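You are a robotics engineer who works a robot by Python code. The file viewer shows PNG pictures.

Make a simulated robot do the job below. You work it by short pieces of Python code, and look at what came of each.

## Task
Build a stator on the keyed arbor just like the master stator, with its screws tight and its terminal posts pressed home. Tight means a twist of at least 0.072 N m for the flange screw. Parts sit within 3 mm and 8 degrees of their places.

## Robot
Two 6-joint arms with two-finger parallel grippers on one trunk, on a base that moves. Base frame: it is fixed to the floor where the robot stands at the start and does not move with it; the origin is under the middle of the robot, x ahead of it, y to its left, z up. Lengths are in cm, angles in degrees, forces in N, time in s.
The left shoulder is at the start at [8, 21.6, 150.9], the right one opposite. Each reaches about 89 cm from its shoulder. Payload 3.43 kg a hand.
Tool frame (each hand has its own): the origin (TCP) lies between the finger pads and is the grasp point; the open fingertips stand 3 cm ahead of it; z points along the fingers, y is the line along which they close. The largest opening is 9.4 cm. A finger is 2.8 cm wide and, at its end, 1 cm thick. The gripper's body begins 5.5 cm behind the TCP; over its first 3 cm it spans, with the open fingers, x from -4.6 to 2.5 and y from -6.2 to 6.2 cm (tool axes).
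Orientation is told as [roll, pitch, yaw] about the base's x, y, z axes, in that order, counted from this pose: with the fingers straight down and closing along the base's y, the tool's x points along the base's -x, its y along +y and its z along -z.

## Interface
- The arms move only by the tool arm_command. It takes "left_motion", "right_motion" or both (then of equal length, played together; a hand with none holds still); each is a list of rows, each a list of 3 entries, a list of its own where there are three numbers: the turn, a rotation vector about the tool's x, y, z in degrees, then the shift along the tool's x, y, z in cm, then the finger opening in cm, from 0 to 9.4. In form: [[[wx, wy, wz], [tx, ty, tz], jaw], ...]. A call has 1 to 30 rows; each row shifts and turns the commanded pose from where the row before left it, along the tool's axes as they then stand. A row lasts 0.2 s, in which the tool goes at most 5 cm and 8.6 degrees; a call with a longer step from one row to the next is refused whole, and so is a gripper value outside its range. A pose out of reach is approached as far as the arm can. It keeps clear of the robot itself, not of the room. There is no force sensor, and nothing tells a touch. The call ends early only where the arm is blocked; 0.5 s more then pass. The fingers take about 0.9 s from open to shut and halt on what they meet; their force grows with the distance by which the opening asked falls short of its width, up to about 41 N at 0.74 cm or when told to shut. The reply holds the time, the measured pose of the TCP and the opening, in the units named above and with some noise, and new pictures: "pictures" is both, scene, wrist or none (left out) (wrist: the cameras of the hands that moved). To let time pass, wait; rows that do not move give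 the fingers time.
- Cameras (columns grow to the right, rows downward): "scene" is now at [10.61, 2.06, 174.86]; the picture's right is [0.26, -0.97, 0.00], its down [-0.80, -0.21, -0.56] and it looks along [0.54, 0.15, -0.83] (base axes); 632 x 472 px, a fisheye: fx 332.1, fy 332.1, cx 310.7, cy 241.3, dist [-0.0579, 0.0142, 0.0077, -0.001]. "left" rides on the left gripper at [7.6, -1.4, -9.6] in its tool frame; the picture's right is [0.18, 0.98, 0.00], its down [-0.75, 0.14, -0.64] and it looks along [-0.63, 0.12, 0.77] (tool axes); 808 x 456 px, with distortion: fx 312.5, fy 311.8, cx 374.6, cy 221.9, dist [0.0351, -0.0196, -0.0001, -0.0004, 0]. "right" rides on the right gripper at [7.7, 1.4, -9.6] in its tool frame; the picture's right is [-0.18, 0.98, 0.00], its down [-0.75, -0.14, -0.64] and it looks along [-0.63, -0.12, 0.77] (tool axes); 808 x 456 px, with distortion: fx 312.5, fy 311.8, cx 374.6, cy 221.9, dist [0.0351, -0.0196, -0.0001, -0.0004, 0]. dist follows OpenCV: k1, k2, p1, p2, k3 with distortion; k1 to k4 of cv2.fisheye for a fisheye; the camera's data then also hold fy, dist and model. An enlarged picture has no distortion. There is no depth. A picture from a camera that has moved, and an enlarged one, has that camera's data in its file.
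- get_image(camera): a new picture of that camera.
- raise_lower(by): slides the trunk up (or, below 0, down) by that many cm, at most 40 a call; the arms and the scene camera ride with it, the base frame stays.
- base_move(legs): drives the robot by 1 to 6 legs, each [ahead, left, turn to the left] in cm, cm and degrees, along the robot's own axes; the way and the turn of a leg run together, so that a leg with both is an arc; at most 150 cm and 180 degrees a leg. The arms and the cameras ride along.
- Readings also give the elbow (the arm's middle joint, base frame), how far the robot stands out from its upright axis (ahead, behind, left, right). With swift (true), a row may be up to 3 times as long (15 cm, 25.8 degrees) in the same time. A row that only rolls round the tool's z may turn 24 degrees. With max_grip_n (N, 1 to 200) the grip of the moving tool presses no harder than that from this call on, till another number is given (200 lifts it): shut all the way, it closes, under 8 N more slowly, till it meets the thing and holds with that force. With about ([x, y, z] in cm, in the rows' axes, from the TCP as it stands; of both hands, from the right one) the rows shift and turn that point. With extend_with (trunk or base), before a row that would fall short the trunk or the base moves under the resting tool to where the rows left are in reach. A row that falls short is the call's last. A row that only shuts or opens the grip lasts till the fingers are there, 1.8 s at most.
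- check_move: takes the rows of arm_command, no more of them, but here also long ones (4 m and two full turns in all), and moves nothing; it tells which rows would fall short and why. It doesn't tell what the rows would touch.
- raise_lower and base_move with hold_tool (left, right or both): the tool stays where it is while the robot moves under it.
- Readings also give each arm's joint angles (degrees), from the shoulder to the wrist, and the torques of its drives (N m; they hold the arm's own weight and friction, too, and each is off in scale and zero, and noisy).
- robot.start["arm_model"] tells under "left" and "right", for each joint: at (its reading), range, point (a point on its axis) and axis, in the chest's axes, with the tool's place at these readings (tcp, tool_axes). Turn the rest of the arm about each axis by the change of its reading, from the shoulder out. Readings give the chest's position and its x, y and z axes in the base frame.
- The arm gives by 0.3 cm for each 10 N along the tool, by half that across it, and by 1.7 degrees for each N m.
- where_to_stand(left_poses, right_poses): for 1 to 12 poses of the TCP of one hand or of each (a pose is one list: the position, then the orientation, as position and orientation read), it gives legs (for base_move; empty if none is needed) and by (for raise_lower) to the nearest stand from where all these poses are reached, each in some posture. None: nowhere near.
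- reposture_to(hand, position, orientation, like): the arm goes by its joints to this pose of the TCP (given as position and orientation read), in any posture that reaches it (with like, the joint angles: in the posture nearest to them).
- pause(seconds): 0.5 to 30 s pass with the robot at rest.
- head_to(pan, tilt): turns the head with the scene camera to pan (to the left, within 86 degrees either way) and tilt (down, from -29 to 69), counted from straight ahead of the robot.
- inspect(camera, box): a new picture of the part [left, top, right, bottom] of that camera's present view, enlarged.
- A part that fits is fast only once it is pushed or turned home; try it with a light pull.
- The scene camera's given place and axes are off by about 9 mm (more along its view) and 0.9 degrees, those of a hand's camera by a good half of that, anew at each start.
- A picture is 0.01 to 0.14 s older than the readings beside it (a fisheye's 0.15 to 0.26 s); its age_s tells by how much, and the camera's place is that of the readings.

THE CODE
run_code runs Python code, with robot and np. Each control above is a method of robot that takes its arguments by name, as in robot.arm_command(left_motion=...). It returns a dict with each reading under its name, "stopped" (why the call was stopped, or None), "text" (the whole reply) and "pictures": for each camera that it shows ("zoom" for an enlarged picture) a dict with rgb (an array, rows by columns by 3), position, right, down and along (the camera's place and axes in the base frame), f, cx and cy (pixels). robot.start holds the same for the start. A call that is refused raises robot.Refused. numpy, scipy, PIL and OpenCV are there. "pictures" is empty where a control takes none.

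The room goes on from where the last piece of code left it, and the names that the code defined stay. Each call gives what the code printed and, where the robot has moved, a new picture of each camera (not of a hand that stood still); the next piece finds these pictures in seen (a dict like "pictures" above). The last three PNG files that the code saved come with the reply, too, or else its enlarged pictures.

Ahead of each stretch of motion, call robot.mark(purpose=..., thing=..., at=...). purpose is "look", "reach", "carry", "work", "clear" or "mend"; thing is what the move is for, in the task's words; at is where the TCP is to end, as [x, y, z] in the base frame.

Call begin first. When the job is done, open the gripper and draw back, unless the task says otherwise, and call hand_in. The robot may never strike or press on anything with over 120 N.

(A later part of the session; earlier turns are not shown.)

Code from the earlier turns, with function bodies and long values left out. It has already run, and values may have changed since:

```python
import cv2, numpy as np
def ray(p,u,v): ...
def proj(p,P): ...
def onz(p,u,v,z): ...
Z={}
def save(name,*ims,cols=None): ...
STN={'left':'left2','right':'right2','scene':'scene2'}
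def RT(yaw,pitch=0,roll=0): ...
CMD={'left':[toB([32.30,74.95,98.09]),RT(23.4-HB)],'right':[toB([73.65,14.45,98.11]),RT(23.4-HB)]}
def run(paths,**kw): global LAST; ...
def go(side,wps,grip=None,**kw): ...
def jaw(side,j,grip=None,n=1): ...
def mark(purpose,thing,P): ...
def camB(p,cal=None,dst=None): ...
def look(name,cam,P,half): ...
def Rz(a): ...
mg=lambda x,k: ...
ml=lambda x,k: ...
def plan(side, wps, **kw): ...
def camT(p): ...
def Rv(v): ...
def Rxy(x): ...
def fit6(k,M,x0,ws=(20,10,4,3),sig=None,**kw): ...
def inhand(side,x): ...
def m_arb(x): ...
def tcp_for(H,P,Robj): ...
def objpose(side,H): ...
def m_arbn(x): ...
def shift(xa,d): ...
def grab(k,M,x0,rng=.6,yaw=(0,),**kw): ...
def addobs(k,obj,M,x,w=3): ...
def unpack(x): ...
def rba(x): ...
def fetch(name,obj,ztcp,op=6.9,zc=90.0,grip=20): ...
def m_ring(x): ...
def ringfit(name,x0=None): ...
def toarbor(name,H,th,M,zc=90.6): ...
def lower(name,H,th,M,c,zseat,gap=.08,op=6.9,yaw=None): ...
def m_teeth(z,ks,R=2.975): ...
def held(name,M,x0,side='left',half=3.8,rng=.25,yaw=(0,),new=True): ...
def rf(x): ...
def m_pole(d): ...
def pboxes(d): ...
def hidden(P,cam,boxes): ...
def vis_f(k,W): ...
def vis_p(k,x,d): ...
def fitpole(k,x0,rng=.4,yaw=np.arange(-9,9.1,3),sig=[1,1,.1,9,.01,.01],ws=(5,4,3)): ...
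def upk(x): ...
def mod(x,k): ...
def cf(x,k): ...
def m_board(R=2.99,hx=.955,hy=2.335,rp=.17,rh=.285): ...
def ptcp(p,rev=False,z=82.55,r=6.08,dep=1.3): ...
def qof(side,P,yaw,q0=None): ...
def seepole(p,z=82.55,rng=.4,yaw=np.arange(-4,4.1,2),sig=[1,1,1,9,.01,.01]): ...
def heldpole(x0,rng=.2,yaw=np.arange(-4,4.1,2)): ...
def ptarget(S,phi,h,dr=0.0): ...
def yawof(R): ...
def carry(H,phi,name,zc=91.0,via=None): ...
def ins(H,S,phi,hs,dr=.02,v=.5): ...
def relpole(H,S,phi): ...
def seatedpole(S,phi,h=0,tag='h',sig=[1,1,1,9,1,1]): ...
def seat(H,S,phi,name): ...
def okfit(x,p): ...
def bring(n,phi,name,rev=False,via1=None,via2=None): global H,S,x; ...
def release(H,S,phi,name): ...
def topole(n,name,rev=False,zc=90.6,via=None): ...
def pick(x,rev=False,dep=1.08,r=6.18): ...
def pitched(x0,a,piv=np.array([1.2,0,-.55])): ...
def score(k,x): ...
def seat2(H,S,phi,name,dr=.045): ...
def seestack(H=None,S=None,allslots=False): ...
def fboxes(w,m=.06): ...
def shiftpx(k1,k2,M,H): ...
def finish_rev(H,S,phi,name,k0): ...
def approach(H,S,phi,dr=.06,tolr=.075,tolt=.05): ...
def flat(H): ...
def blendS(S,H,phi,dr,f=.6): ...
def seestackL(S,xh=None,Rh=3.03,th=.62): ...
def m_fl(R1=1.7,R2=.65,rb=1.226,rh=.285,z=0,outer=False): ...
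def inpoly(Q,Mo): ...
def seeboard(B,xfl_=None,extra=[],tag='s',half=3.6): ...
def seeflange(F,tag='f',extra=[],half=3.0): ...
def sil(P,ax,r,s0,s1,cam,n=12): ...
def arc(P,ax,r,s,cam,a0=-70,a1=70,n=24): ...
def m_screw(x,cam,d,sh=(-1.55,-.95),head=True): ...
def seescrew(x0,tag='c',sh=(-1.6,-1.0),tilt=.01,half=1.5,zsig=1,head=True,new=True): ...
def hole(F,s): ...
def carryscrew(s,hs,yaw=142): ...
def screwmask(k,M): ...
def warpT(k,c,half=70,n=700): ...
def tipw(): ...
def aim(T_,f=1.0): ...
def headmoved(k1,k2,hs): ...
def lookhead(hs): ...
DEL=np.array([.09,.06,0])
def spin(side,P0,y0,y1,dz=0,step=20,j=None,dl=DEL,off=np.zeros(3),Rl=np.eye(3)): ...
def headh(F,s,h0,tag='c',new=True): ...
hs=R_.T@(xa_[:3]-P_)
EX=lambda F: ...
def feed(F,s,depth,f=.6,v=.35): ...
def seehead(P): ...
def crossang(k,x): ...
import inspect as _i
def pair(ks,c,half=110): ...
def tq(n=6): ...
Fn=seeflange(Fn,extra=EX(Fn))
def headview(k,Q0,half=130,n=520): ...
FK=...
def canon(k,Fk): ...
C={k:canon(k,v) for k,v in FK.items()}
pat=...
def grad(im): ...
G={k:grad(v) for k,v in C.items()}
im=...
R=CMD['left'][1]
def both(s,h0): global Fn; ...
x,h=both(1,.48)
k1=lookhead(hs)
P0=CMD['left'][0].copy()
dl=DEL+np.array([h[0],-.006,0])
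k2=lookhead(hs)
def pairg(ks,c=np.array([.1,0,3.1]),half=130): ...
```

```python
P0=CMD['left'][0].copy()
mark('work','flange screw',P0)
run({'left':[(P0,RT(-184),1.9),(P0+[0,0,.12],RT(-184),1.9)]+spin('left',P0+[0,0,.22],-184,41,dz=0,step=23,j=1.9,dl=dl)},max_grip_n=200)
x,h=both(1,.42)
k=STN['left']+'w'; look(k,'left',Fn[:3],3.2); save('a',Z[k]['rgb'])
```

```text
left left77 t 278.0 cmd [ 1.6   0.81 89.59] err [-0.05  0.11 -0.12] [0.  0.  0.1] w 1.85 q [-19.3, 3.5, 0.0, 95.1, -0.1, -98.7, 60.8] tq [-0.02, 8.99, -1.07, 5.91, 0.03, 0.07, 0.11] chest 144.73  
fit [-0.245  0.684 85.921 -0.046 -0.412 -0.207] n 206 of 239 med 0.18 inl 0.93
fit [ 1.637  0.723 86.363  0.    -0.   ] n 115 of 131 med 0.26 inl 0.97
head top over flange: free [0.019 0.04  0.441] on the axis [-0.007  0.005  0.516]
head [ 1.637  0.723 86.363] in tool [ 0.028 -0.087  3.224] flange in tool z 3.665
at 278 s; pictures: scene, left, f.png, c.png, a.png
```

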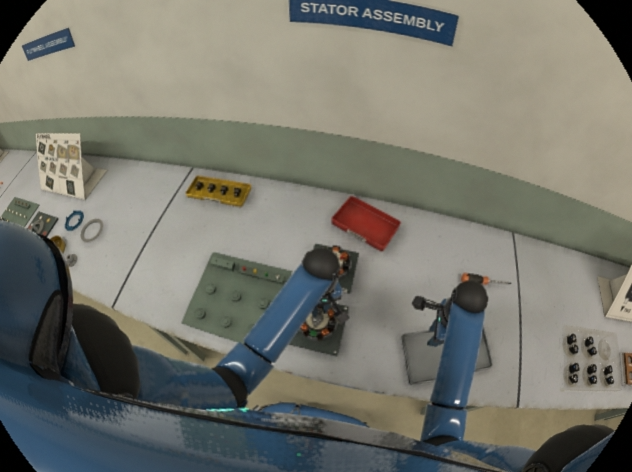

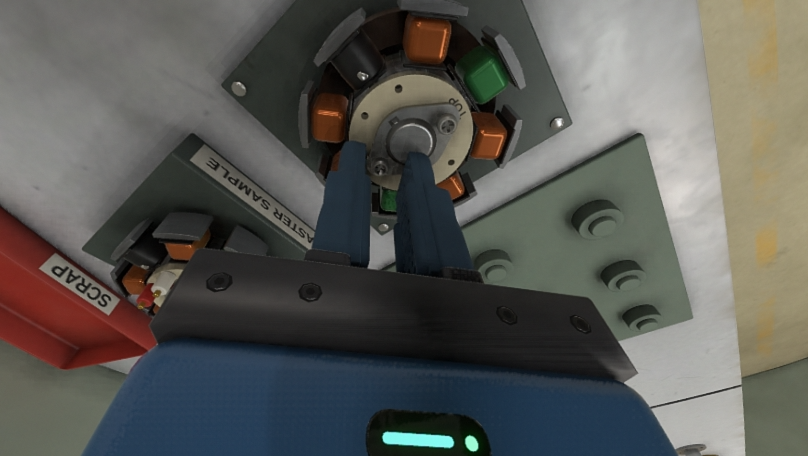

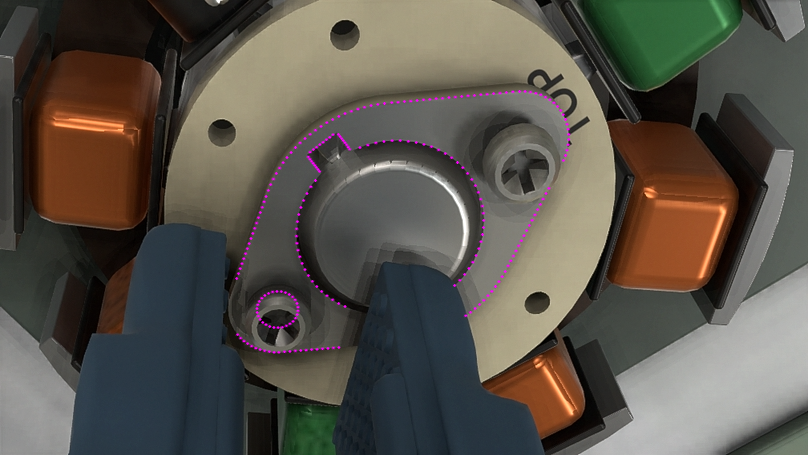

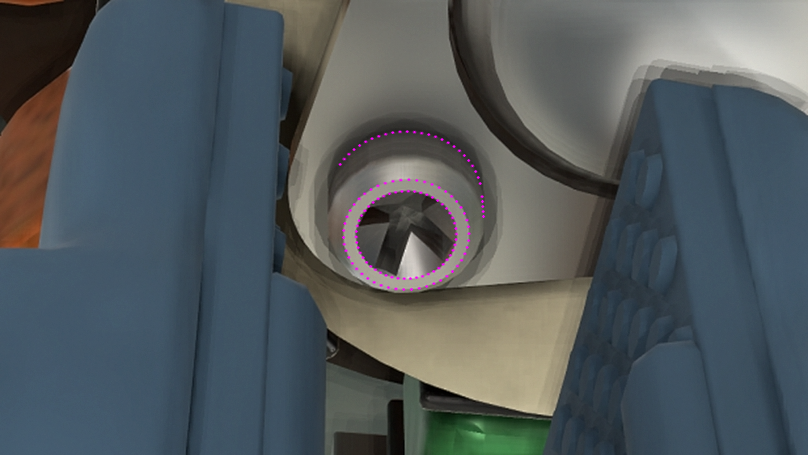

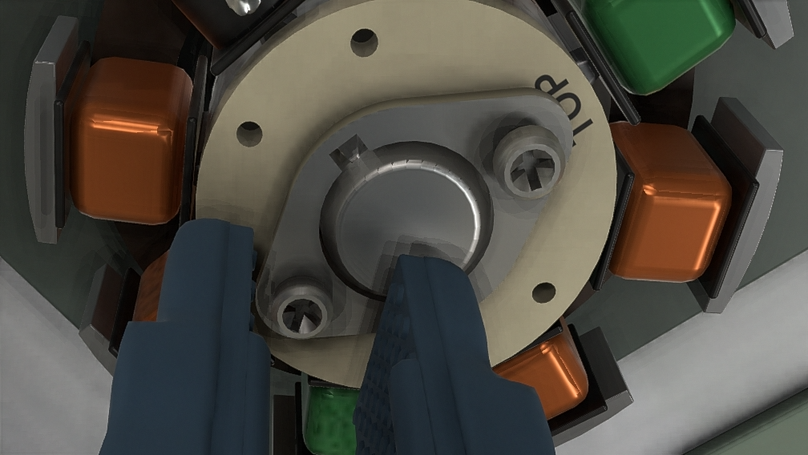

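```python
ex=[(np.r_[hole(Fn,1)[:2]-.45,Fn[2]-1],np.r_[hole(Fn,1)[:2]+.45,Fn[2]+.5]),(np.r_[hole(Fn,-1)[:2]-.45,Fn[2]-1],np.r_[hole(Fn,-1)[:2]+.45,Fn[2]+.8])]
Bn=seeboard(np.r_[Fn[:2],Fn[2]-.3,0],Fn,ex); print('board',Bn,'flange',Fn,'d',Fn[:3]-Bn[:3])
xn=headh(Fn,-1,.7,tag='n')
k=STN['left']+'y'; look(k,'left',Fn[:3]+[0,-1,0],1.3); save('a',(255*(Z[k]['rgb']/255.)**.7).astype(np.uint8))
```

```text
fit [-0.236  0.699 85.604  0.25  -0.062 -0.02 ] n 176 of 176 med 0.11 inl 0.99
board [-0.236  0.699 85.604  0.25  -0.062 -0.02 ] flange [-0.245  0.684 85.921 -0.046 -0.412 -0.207] d [-0.009 -0.015  0.317]
fit [-2.097  0.758 86.579 -0.    -0.   ] n 132 of 140 med 0.19 inl 0.96
head top over flange: free [0.012 0.073 0.658] on the axis [ 0.001 -0.     0.808]
at 278 s; pictures: s.png, c.png, a.png
```

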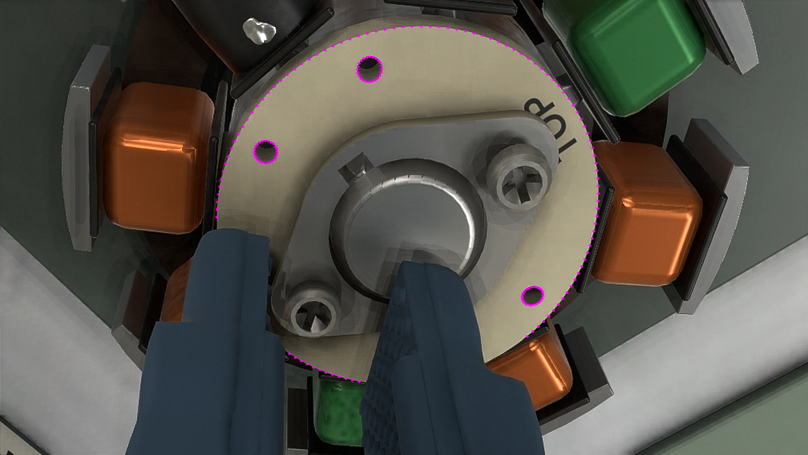

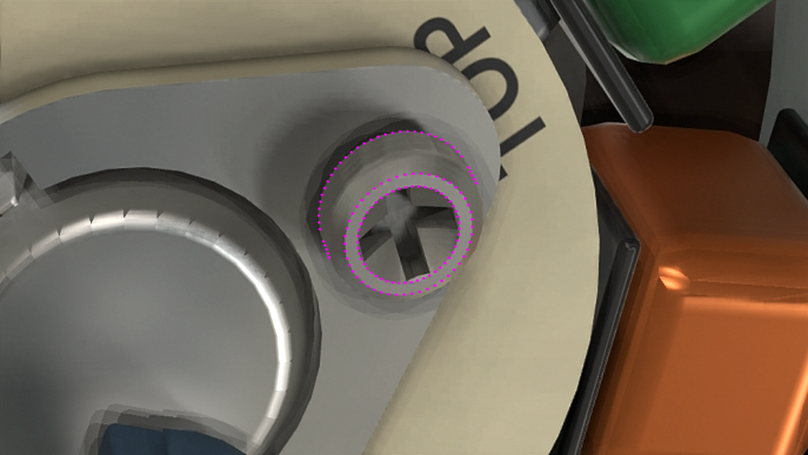

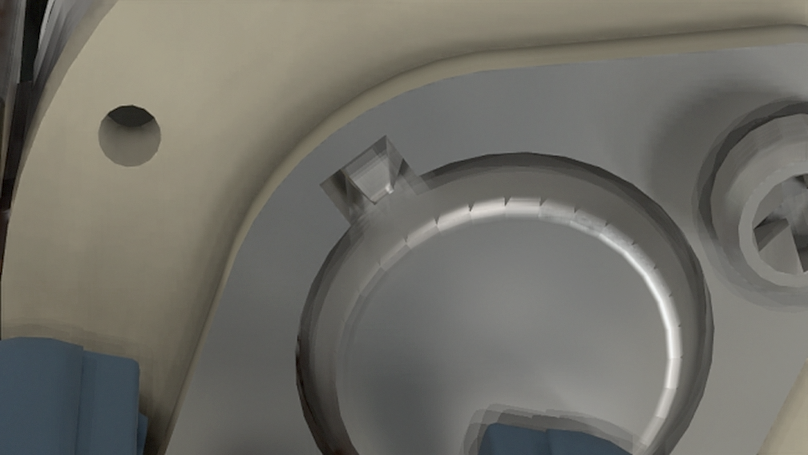

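```python
H=x[:3].copy(); Ht=hole(Fn,1)
def place(Happ,y0,y1,h,z):
    "TCP that has the head (seen at Happ from yaw y0) at tool point h at yaw y1"
    Ha=Happ+(Rz(y1)-Rz(y0))@DEL; P=Ha-RT(y1)@np.r_[h[:2],0]; P[2]=z; return P
Pe=place(Ht+[0.01,0.01,0],41,142,np.array([-.03,0]),89.55); print(Pe)
sp=spin('left',CMD['left'][0],41,142,dz=-.04,step=20,j=1.5)
d=Pe-sp[-1][0]; sp=[(p+d*(i+1)/len(sp),R_,j) for i,(p,R_,j) in enumerate(sp)]
mark('work','flange screw',Pe)
run({'left':sp+[(Pe-[0,0,.1],RT(142),1.5),(Pe-[0,0,.16],RT(142),1.5),(Pe-[0,0,.16],RT(142),1.5)]})
x,h=both(1,.45)
save('a',np.hstack([headview('left63c',[1.512,.648,86.36]),headview('left74c',[1.486,.739,86.43]),headview(STN['left']+'c',x[:3])]))
```

```text
[ 1.515  0.578 89.55 ]
left left78 t 280.2 cmd [ 1.51  0.58 89.39] err [ 0.03 -0.04 -0.13] [ 0.  -0.1  0.1] w 1.46 q [-19.8, 3.5, 0.0, 94.8, -0.1, -98.2, 162.2] tq [0.08, 9.22, 0.09, 6.27, 0.01, -0.02, 0.02] chest 144.73  
fit [-0.351  0.746 86.02   0.262 -0.487 -0.207] n 54 of 61 med 0.13 inl 0.89
fit [ 1.494  0.797 86.418 -0.    -0.   ] n 79 of 80 med 0.18 inl 1.0
head top over flange: free [-0.018  0.042  0.398] on the axis [0.013 0.027 0.454]
head [ 1.494  0.797 86.418] in tool [-0.151 -0.159  2.972] flange in tool z 3.37
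fit [ 1.512  0.648 86.361 -0.    -0.   ] n 135 of 140 med 0.21 inl 0.99
fit [ 1.488  0.738 86.431 -0.    -0.   ] n 133 of 140 med 0.18 inl 1.0
fit [ 1.486  0.8   86.404 -0.    -0.   ] n 116 of 140 med 0.19 inl 0.98
at 280 s; pictures: scene, left, f.png, c.png, a.png
```

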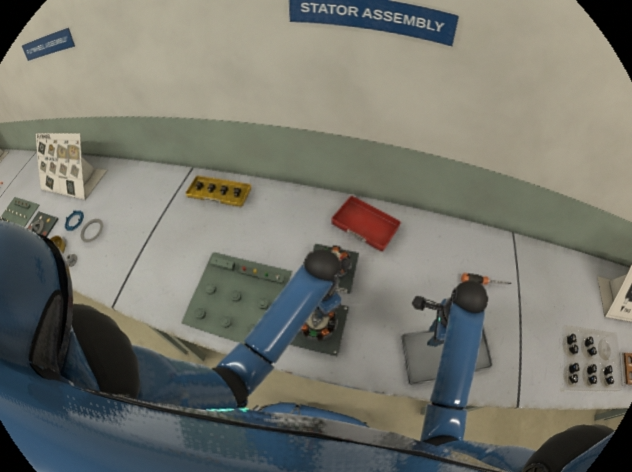

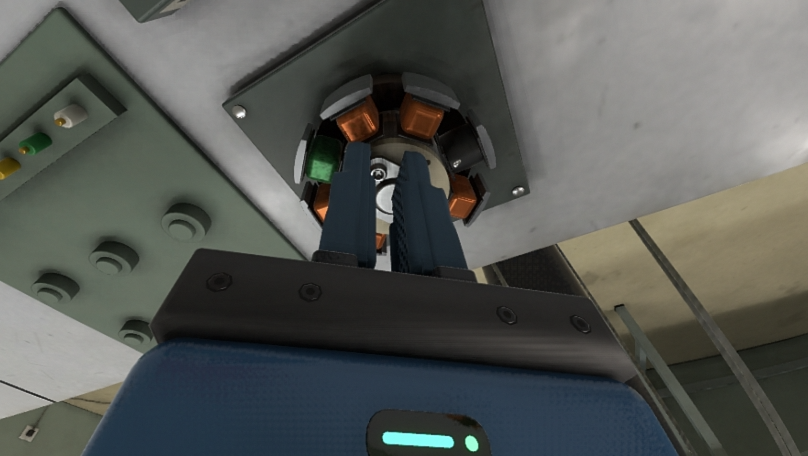

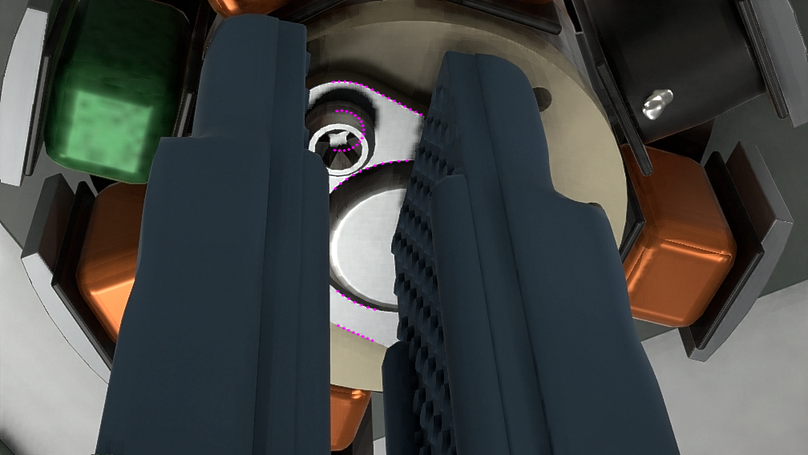

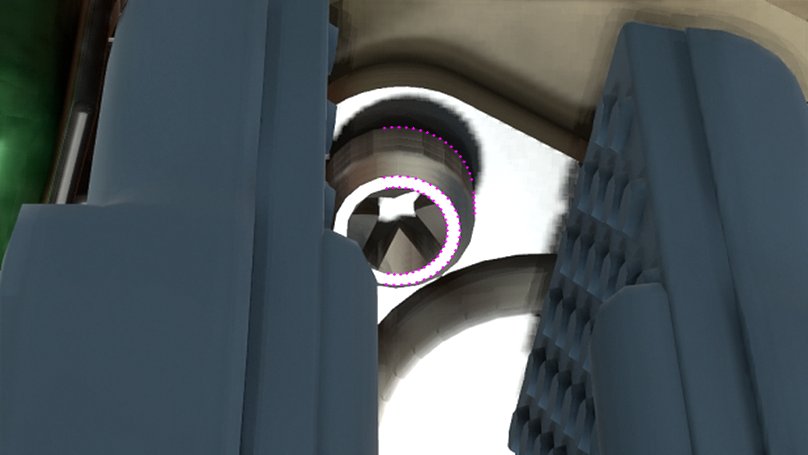

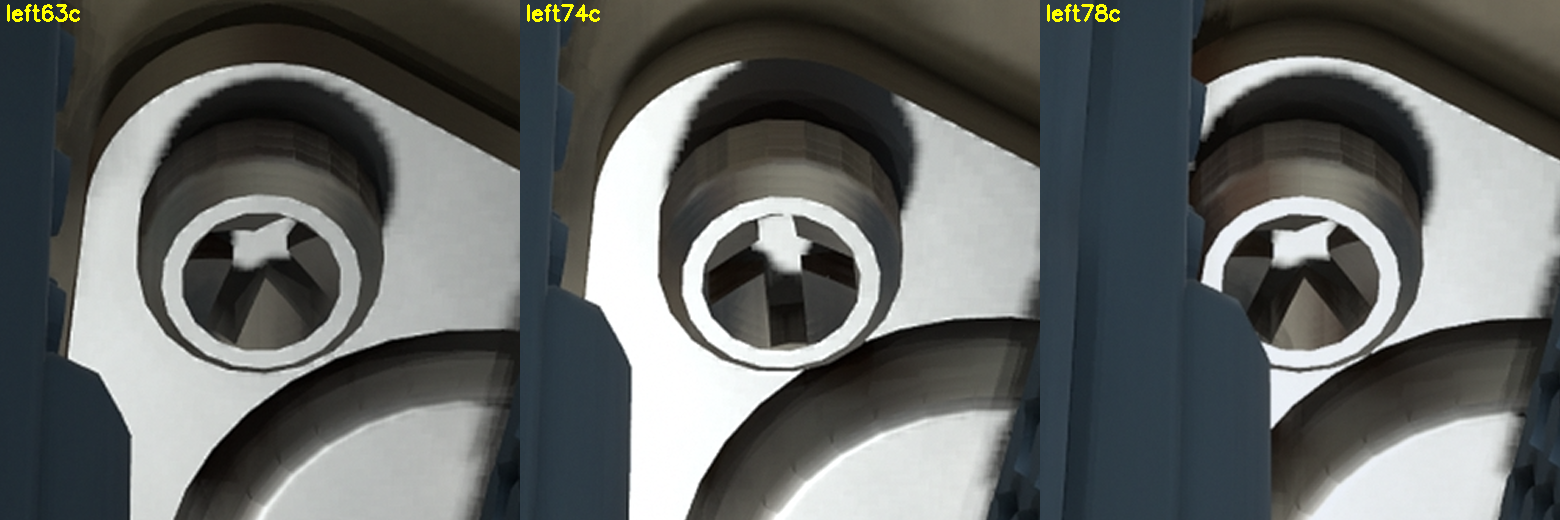

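```python
R=CMD['left'][1]
P0=CMD['left'][0]+R@np.array([-.1,-.14,0])
mark('work','flange screw',P0)
run({'left':[(P0,R,1.5),(P0,R,1.5),(P0,R,0)]},max_grip_n=14)
k1=lookhead(hs)
dl=DEL+np.array([-.04,0,0])
run({'left':spin('left',P0,142,-38,dz=-0.02,step=18,dl=dl)})
k2=lookhead(hs)
save('a',pairg([k1,k2])); a=tq(3)
```

```text
left left79 t 282.3 cmd [ 1.52  0.75 89.39] err [ 0.08 -0.06  0.  ] [ 0.1 -0.1  0. ] w 0.76 q [-19.5, 3.4, 0.0, 95.1, 0.0, -98.4, 161.9] tq [-0.18, 9.81, -0.42, 7.77, -0.04, -0.11, -0.02] chest 144.73  
left left80 t 285.0 cmd [ 1.67  0.78 89.37] err [ 0.13 -0.18  0.09] [-0.  -0.2  0.3] w 0.06 q [-19.4, 3.6, 0.0, 94.9, 0.0, -98.4, -18.1] tq [-0.37, 9.26, 0.13, 5.71, -0.02, -0.1, 0.12] chest 144.73  
tq mean [-0.277  8.873 -0.017  5.987  0.02   0.017  0.043] J7 [-0.04  0.08  0.09]
at 287 s; pictures: scene, left, a.png
```

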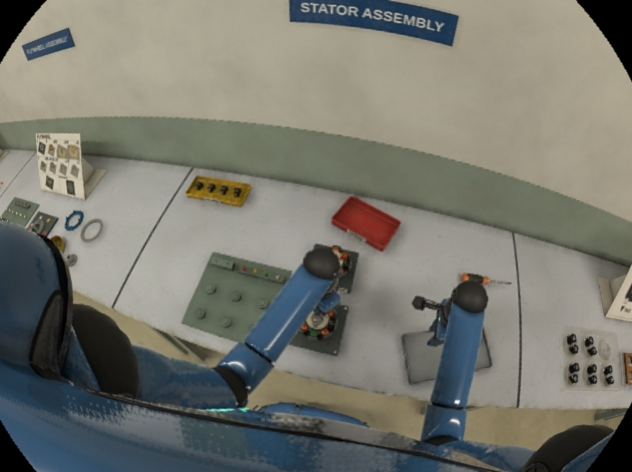

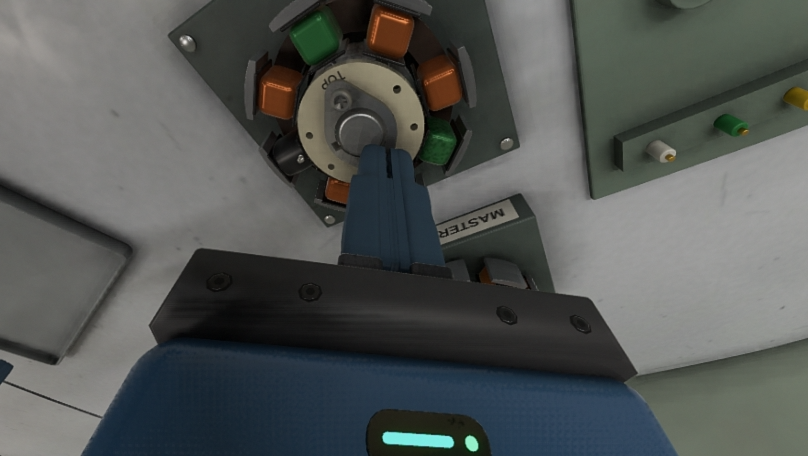

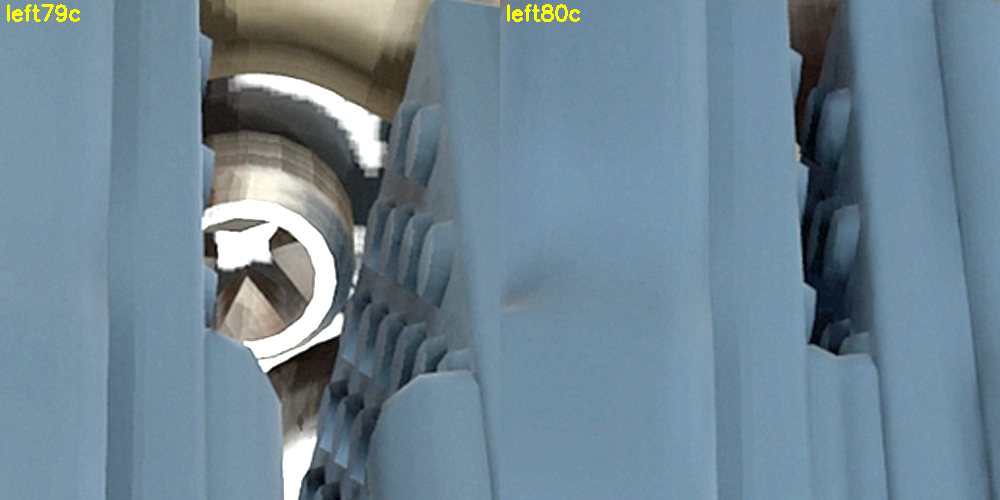

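```python
P0=CMD['left'][0].copy()
Hf=np.array([1.637,0.70,86.36]); HO=np.array([.95,0,0])
Pe=place(Hf,41,37,HO,89.55); print(Pe)
mark('work','flange screw',Pe)
run({'left':[(P0,RT(-38),1.6)]},max_grip_n=200)
go('left',[(P0+[0,0,.2],-30,1.6),(Pe,37,1.6)],v=5,w=40)
x,h=both(1,.42)
```

```text
[ 2.403  1.269 89.55 ]
left left81 t 287.3 cmd [ 1.67  0.78 89.37] err [ 0.16 -0.18  0.05] [-0.1 -0.1  0.2] w 1.59 q [-19.4, 3.7, 0.0, 94.8, 0.0, -98.4, -18.2] tq [-0.07, 8.5, 0.15, 6.43, 0.05, -0.08, 0.04] chest 144.72  
Traceback (most recent call last):
  File "code136", line 6, in <module>
    go('left',[(P0+[0,0,.2],-30,1.6),(Pe,37,1.6)],v=5,w=40)
    ~~^^^^^^^^^^^^^^^^^^^^^^^^^^^^^^^^^^^^^^^^^^^^^^^^^^^^^
  File "code20", line 56, in go
    def go(side,wps,grip=None,**kw): return run({side:plan(side,wps,**kw)},**({} if grip is None else dict(max_grip_n=grip)))
                                            ~~~^^^^^^^^^^^^^^^^^^^^^^^^^^^^^^^^^^^^^^^^^^^^^^^^^^^^^^^^^^^^^^^^^^^^^^^^^^^^^^
  File "code20", line 49, in run
    r=robot.arm_command(**{s+'_motion':torows(s,p[a:b]) for s,p in paths.items()},**kw)
Refused: row 1 steps farther than a row can; nothing moved
at 287 s; pictures: scene, left
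```

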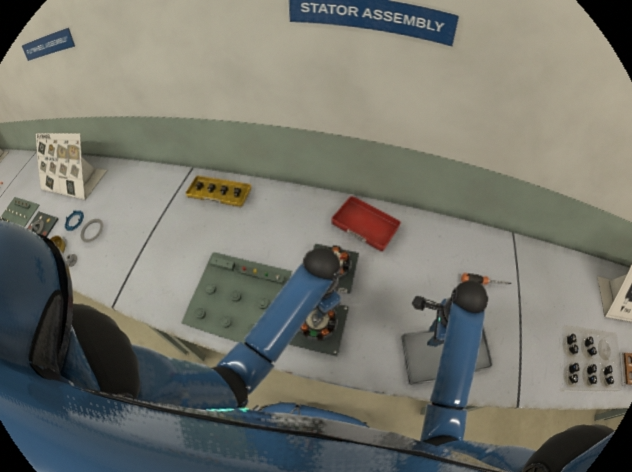

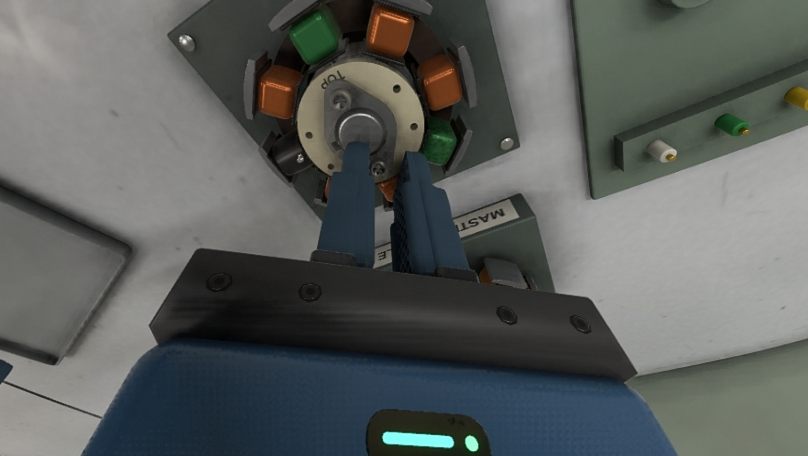

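```python
def slide(Pe,y0,y1,j,lift=0,step=8.2):
    "roll and shift in one, from the present place"
    P0=CMD['left'][0]; N=1
    while np.minimum(1,np.minimum(np.arange(N)+1,N-np.arange(N))/2).sum()<abs(y1-y0)/step: N+=1
    pr=np.minimum(1,np.minimum(np.arange(N)+1,N-np.arange(N))/2); s=np.cumsum(pr)/pr.sum(); o=[]
    for t in s:
        P=P0+(Pe-P0)*t; P[2]=P0[2]+(Pe[2]-P0[2])*(min(1,t*4) if Pe[2]>P0[2] else max(0,1-(1-t)*3))+lift*min(1,4*t,4*(1-t)); o.append((P,RT(y0+(y1-y0)*t),j))
    return o
run({'left':slide(Pe,-38,37,1.6)})
x,h=both(1,.42)
```

```text
left left82 t 290.0 cmd [ 2.4   1.27 89.55] err [ 0.13 -0.15  0.04] [ 0.2 -0.1  0.3] w 1.59 q [-18.5, 4.4, 0.0, 94.3, -0.2, -98.6, 56.0] tq [-0.36, 8.72, 0.03, 6.29, -0.06, 0.05, 0.04] chest 144.73  
fit [-0.323  0.769 85.804 -0.084 -0.268  0.782] n 161 of 272 med 0.27 inl 0.8
fit [ 1.577  0.771 86.159  0.     0.   ] n 117 of 140 med 0.31 inl 0.91
head top over flange: free [0.037 0.005 0.355] on the axis [ 0.021 -0.016  0.405]
head [ 1.577  0.771 86.159] in tool [0.96  0.099 3.391] flange in tool z 3.746
at 290 s; pictures: scene, left, f.png, c.png
```

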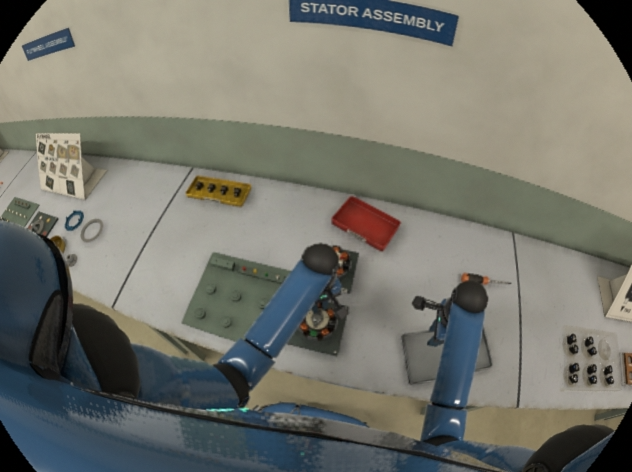

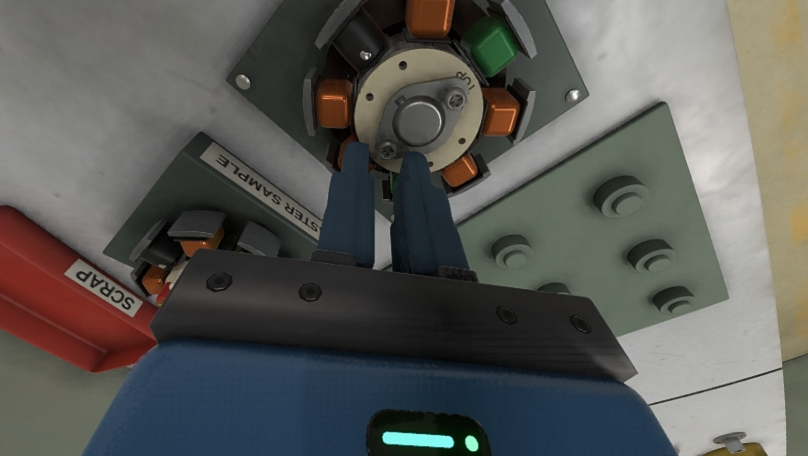

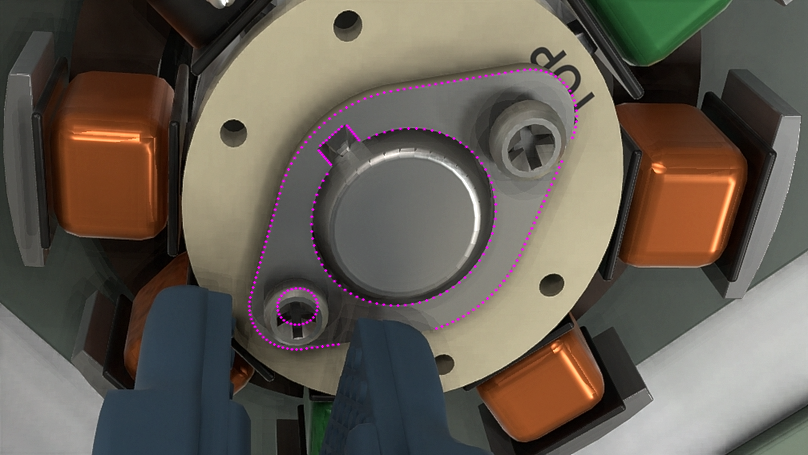

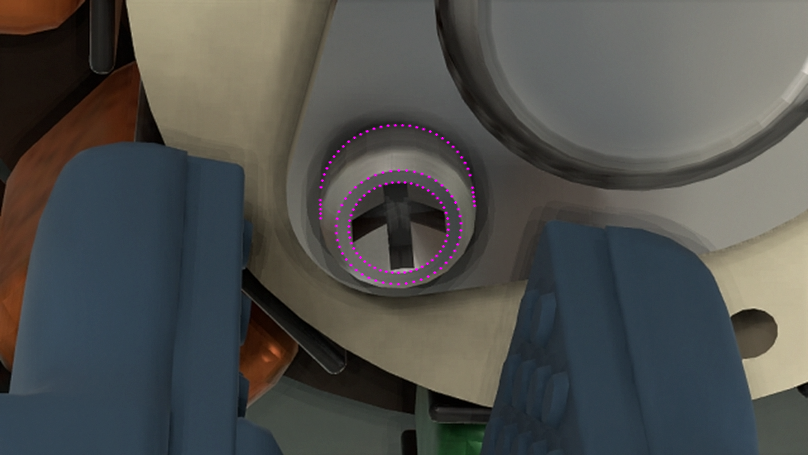

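```python
R=CMD['left'][1]
P0=CMD['left'][0]+R@np.array([0,.08,0])+[0,0,-.4]
mark('work','flange screw',P0)
run({'left':[(P0+[0,0,.25],R,1.6),(P0+[0,0,.1],R,1.6),(P0,R,1.6),(P0,R,1.6)]})
x,h=both(1,.42)
```

```text
left left83 t 290.8 cmd [ 2.35  1.33 89.15] err [0.15 0.08 0.04] [ 0.2 -0.1  0.2] w 1.59 q [-18.2, 4.3, 0.0, 93.7, -0.2, -97.9, 55.6] tq [-0.36, 8.74, 0.0, 6.4, 0.11, -0.13, 0.05] chest 144.73  
fit [-0.351  0.632 85.709  0.102 -0.298  0.289] n 215 of 260 med 0.17 inl 0.96
fit [ 1.531  0.616 86.14  -0.     0.   ] n 122 of 140 med 0.25 inl 0.96
head top over flange: free [ 0.019 -0.02   0.431] on the axis [ 0.021 -0.017  0.424]
head [ 1.531  0.616 86.14 ] in tool [ 1.089 -0.078  3.01 ] flange in tool z 3.441
at 291 s; pictures: scene, left, f.png, c.png
```

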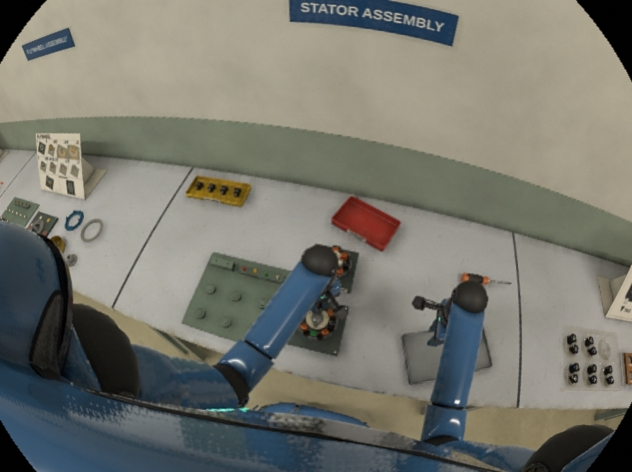

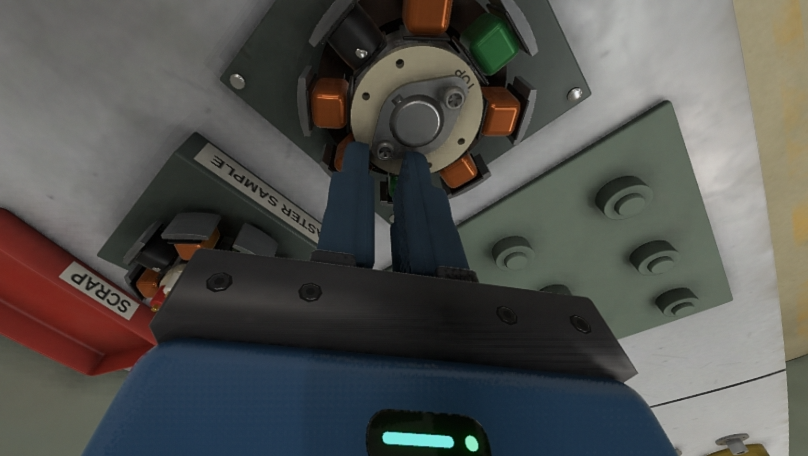

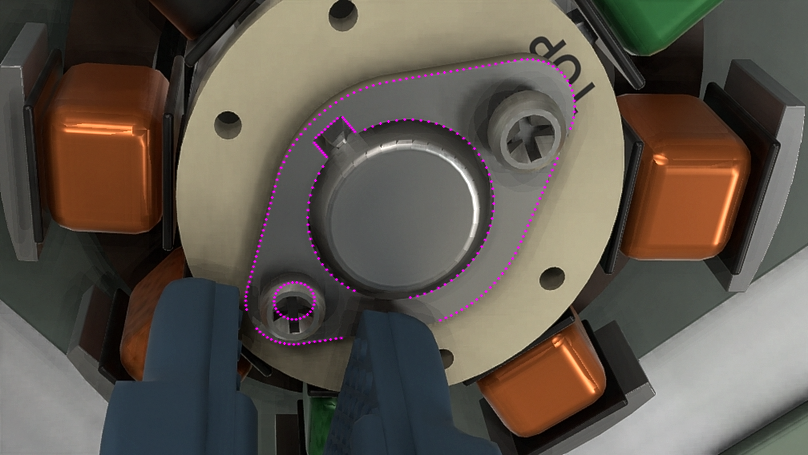

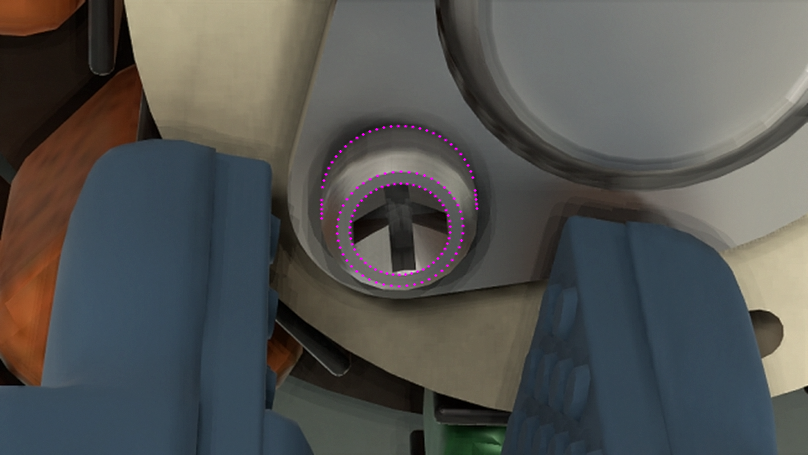

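```python
Hc=x[:3].copy()
P0=place(Hc,37,35,np.array([.97,0]),89.02); print(P0)
mark('work','flange screw',P0)
run({'left':[((P0+CMD['left'][0])/2,RT(36),1.6),(P0,RT(35),1.6),(P0,RT(35),1.6),(P0,RT(35),0)]},max_grip_n=30)
def lookh(c=np.array([.97,0,2.9])):
    k=STN['left']+'c'; look(k,'left',CMD['left'][0]+CMD['left'][1]@(c+[0,0,.3]),1.5); return k
k1=lookh(); save('a',pairg([k1],np.array([.97,0,3.0]))); a=tq(2)
```

```text
[ 2.33   1.171 89.02 ]
left left84 t 293.5 cmd [ 2.33  1.17 89.02] err [-0.07  0.01  0.23] [0.2 0.  0.2] w 0.75 q [-18.6, 4.4, 0.0, 93.4, -0.2, -97.8, 54.0] tq [-0.44, 9.01, -0.4, 4.96, 0.11, 0.29, 0.07] chest 144.73  
tq mean [-0.185  8.375 -0.39   5.2    0.085  0.155  0.065] J7 [0.08 0.05]
at 295 s; pictures: scene, left, a.png
```

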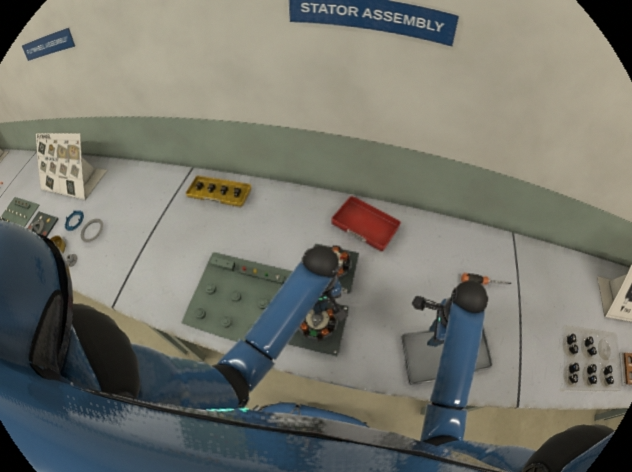

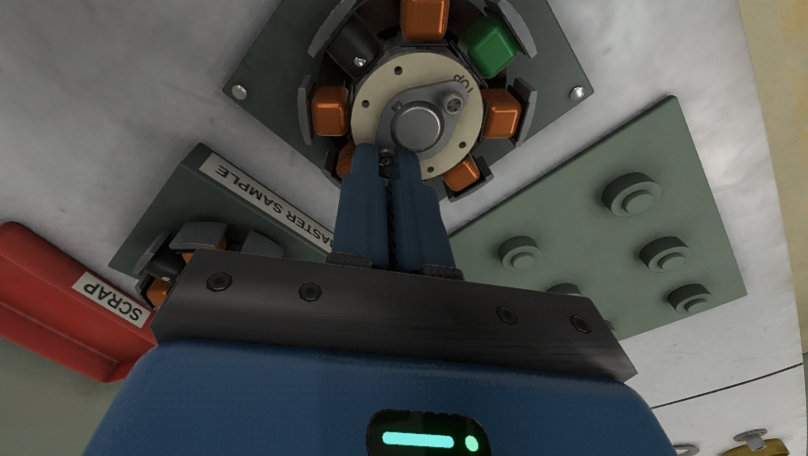

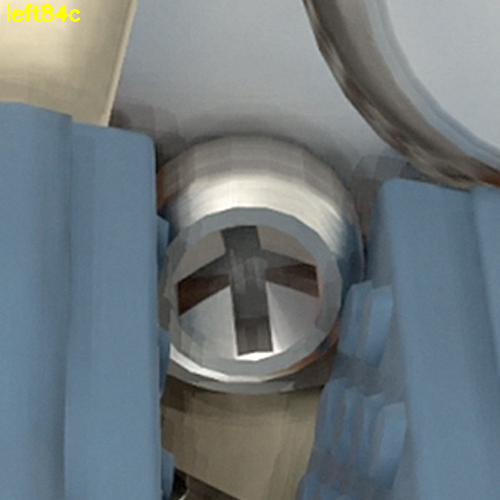

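```python
off=np.array([.9,0,0]); A0=CMD['left'][0]+CMD['left'][1]@off
mark('work','flange screw',CMD['left'][0])
run({'left':spin('left',A0,35,-5,dz=.06,step=7,off=off)})
k2=lookh(); save('a',pairg([k1,k2],np.array([.97,0,3.0]))); a=tq(4)
```

```text
left left85 t 296.4 cmd [ 2.54  0.53 89.08] err [ 0.06 -0.04 -0.03] [0.  0.1 0.1] w 0.74 q [-19.2, 5.1, 0.0, 92.5, 0.1, -97.6, 14.6] tq [-0.76, 9.98, -0.46, 5.32, 0.13, 0.62, 0.12] chest 144.9  
tq mean [-0.182 10.022 -0.168  6.01   0.1    0.782  0.068] J7 [0.08 0.02 0.04 0.13]
at 298 s; pictures: scene, left, a.png
```

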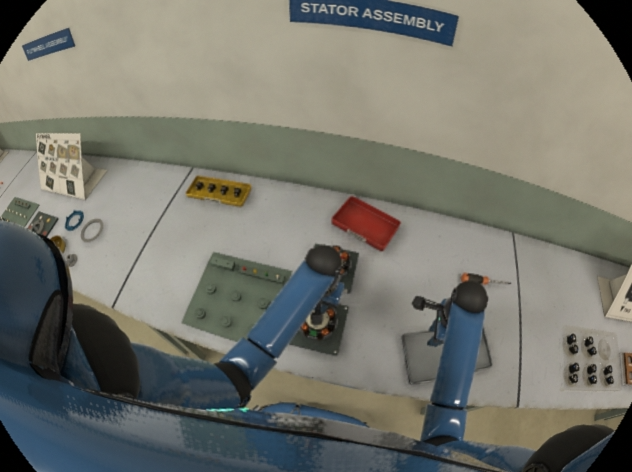

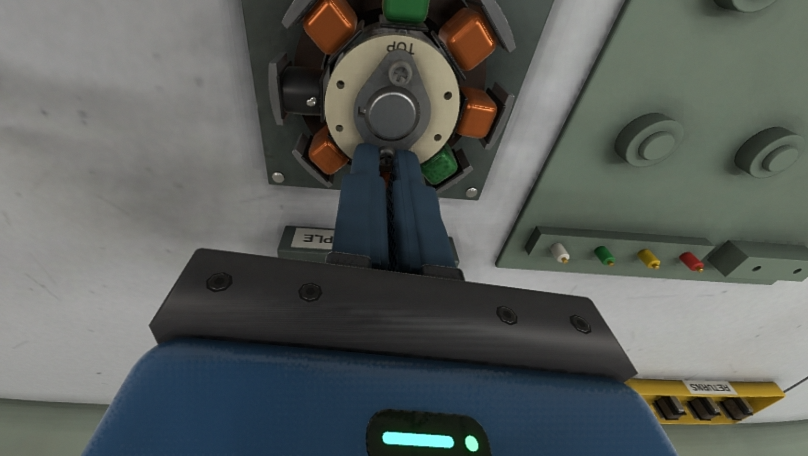

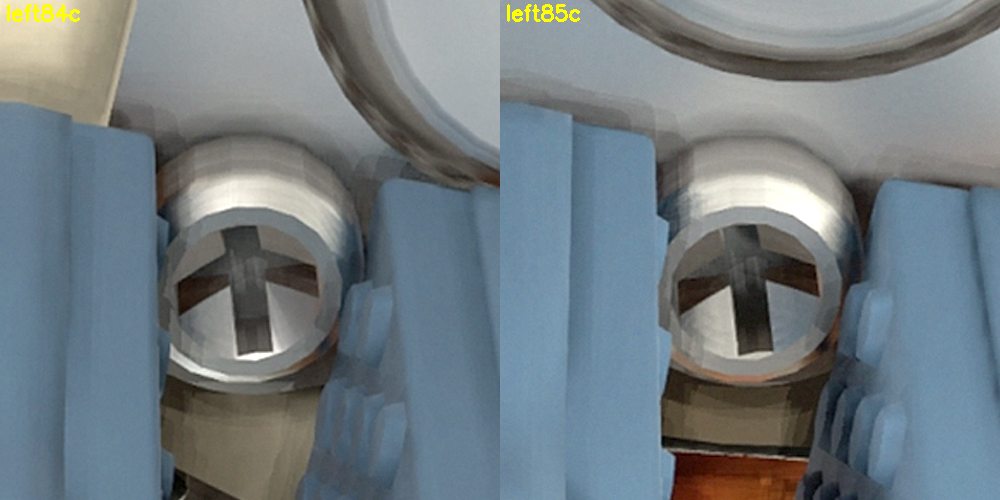

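```python
A0=CMD['left'][0]+CMD['left'][1]@off
run({'left':spin('left',A0,-5,-36,dz=0,step=7,off=off)})
k3=lookh(); save('a',pairg([k1,k3],np.array([.97,0,3.0]))); a=tq(4)
```

```text
left left86 t 299.9 cmd [ 2.39  0.02 89.08] err [0.08 0.11 0.01] [0.1 0.  0.2] w 0.74 q [-20.0, 5.1, 0.0, 92.5, -0.1, -97.8, -15.4] tq [-0.23, 10.42, -0.66, 5.8, 0.57, 0.31, 0.05] chest 144.81  
tq mean [-0.442 10.465 -0.31   6.68   0.38   0.47   0.092] J7 [0.16 0.07 0.13 0.01]
at 302 s; pictures: scene, left, a.png
```

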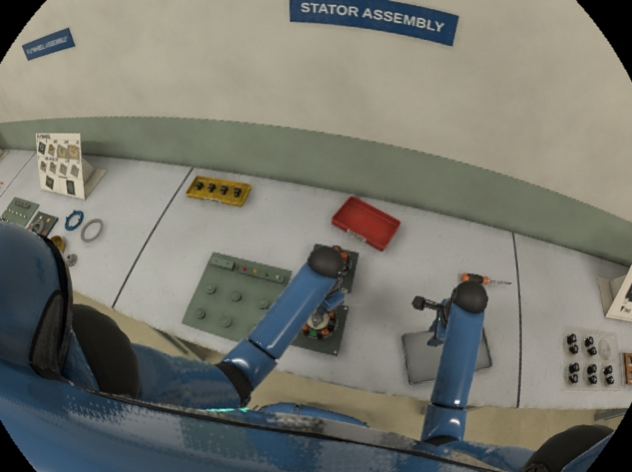

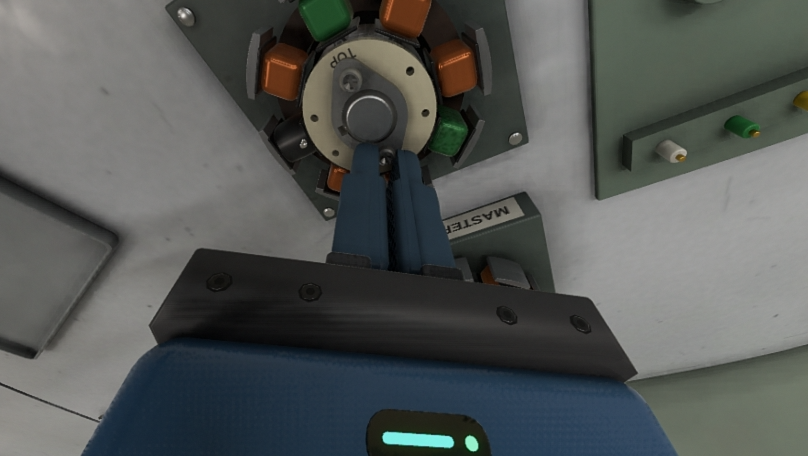

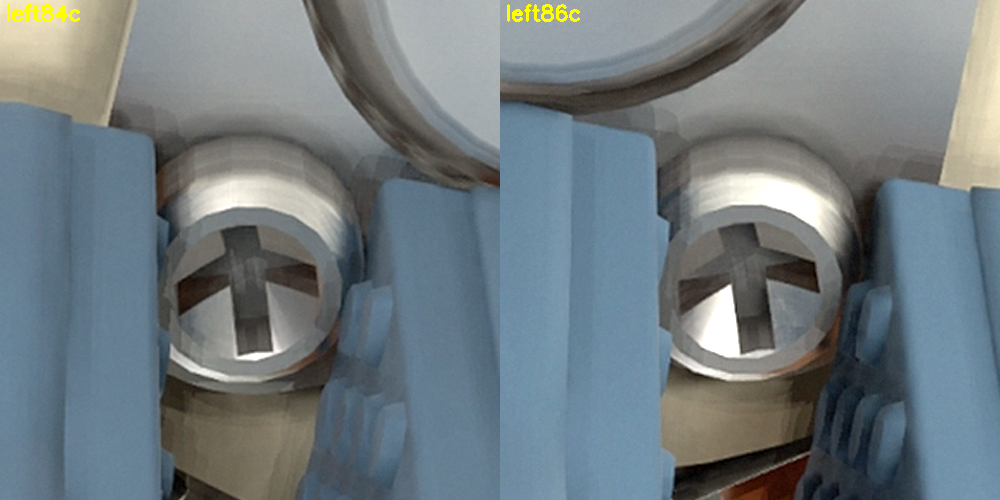

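```python
def stroke(y0,y1,off,grip=30,jo=1.5,dzb=0,corr=np.zeros(3)):
    "open at y1, swing back to y0, grip, turn to y1"
    A0=CMD['left'][0]+CMD['left'][1]@off; P,R=CMD['left']
    back=spin('left',A0,y1,y0,dz=dzb,step=8.2,j=jo,off=off); back=[(p+corr*(i+1)/len(back),r_,j) for i,(p,r_,j) in enumerate(back)]
    run({'left':[(P,R,jo)]+back+[(back[-1][0],back[-1][1],0)]},max_grip_n=grip)
    k1=lookh(off+[0,0,2.9]); A0=CMD['left'][0]+CMD['left'][1]@off
    run({'left':spin('left',A0,y0,y1,dz=0,step=8,off=off)})
    k2=lookh(off+[0,0,2.9]); save('a',pairg([k1,k2],off+[.07,0,3.0])); return k1,k2
mark('work','flange screw',CMD['left'][0])
k1,k2=stroke(35,-36,off); a=tq(3)
```

```text
left left87 t 305.8 cmd [ 2.33  1.17 89.08] err [ 0.16 -0.02  0.  ] [ 0.2  0.2 -0.1] w 0.75 q [-18.4, 4.6, 0.0, 93.0, -0.1, -97.7, 53.6] tq [-0.2, 9.05, -0.46, 6.06, 0.0, -0.04, 0.04] chest 144.81  
left left88 t 308.1 cmd [ 2.39  0.02 89.08] err [0.18 0.   0.  ] [ 0.2 -0.1 -0.3] w 0.81 q [-20.2, 5.1, 0.0, 92.4, -0.2, -97.3, -15.8] tq [-0.48, 8.92, -0.13, 6.12, 0.01, 0.17, 0.06] chest 144.81  
tq mean [ 0.233  9.25  -0.27   6.11  -0.107  0.067  0.073] J7 [0.09 0.06 0.07]
at 310 s; pictures: scene, a.png
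```

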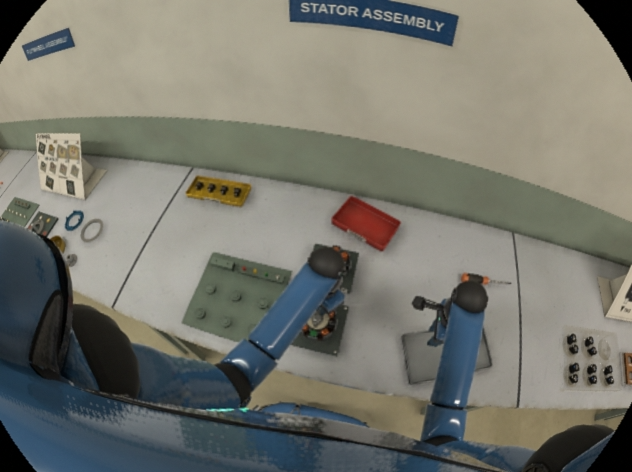

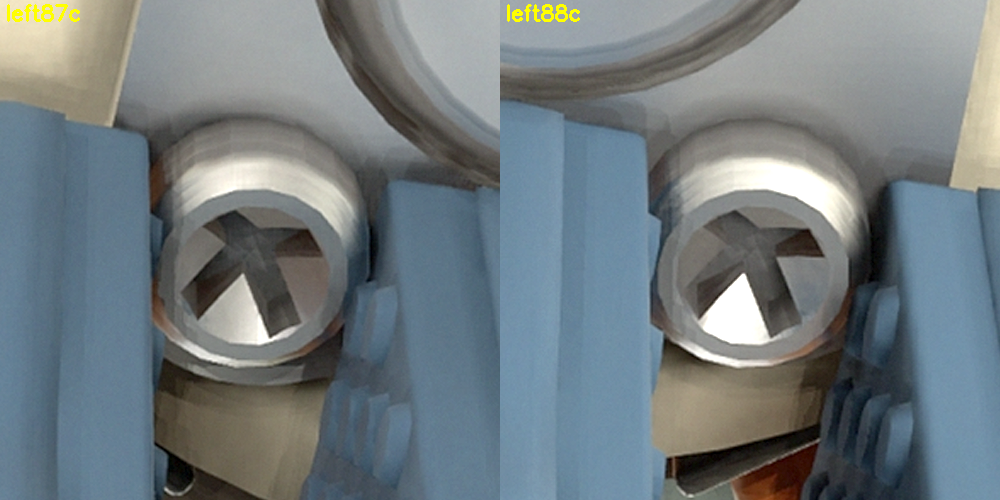

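```python
off=np.array([.95,0,0])
k1,k2=stroke(35,-36,off); a=tq(2)
```

```text
left left89 t 314.4 cmd [ 2.33  1.23 89.08] err [ 0.05 -0.14 -0.06] [0.  0.3 0.1] w 0.82 q [-18.4, 4.5, 0.0, 93.0, 0.0, -97.8, 53.8] tq [0.06, 10.47, -0.47, 7.09, -0.03, 0.02, 0.07] chest 144.81  
left left90 t 316.7 cmd [ 2.39  0.02 89.08] err [ 0.08 -0.07 -0.05] [0.  0.2 0.1] w 0.81 q [-20.1, 5.1, 0.0, 92.3, 0.0, -97.5, -15.5] tq [-1.02, 12.1, -0.03, 7.24, 0.24, 0.46, 0.01] chest 144.81  
tq mean [-0.54  11.405 -0.23   7.65   0.325  0.535  0.1  ] J7 [0.06 0.14]
at 318 s; pictures: scene, a.png
```

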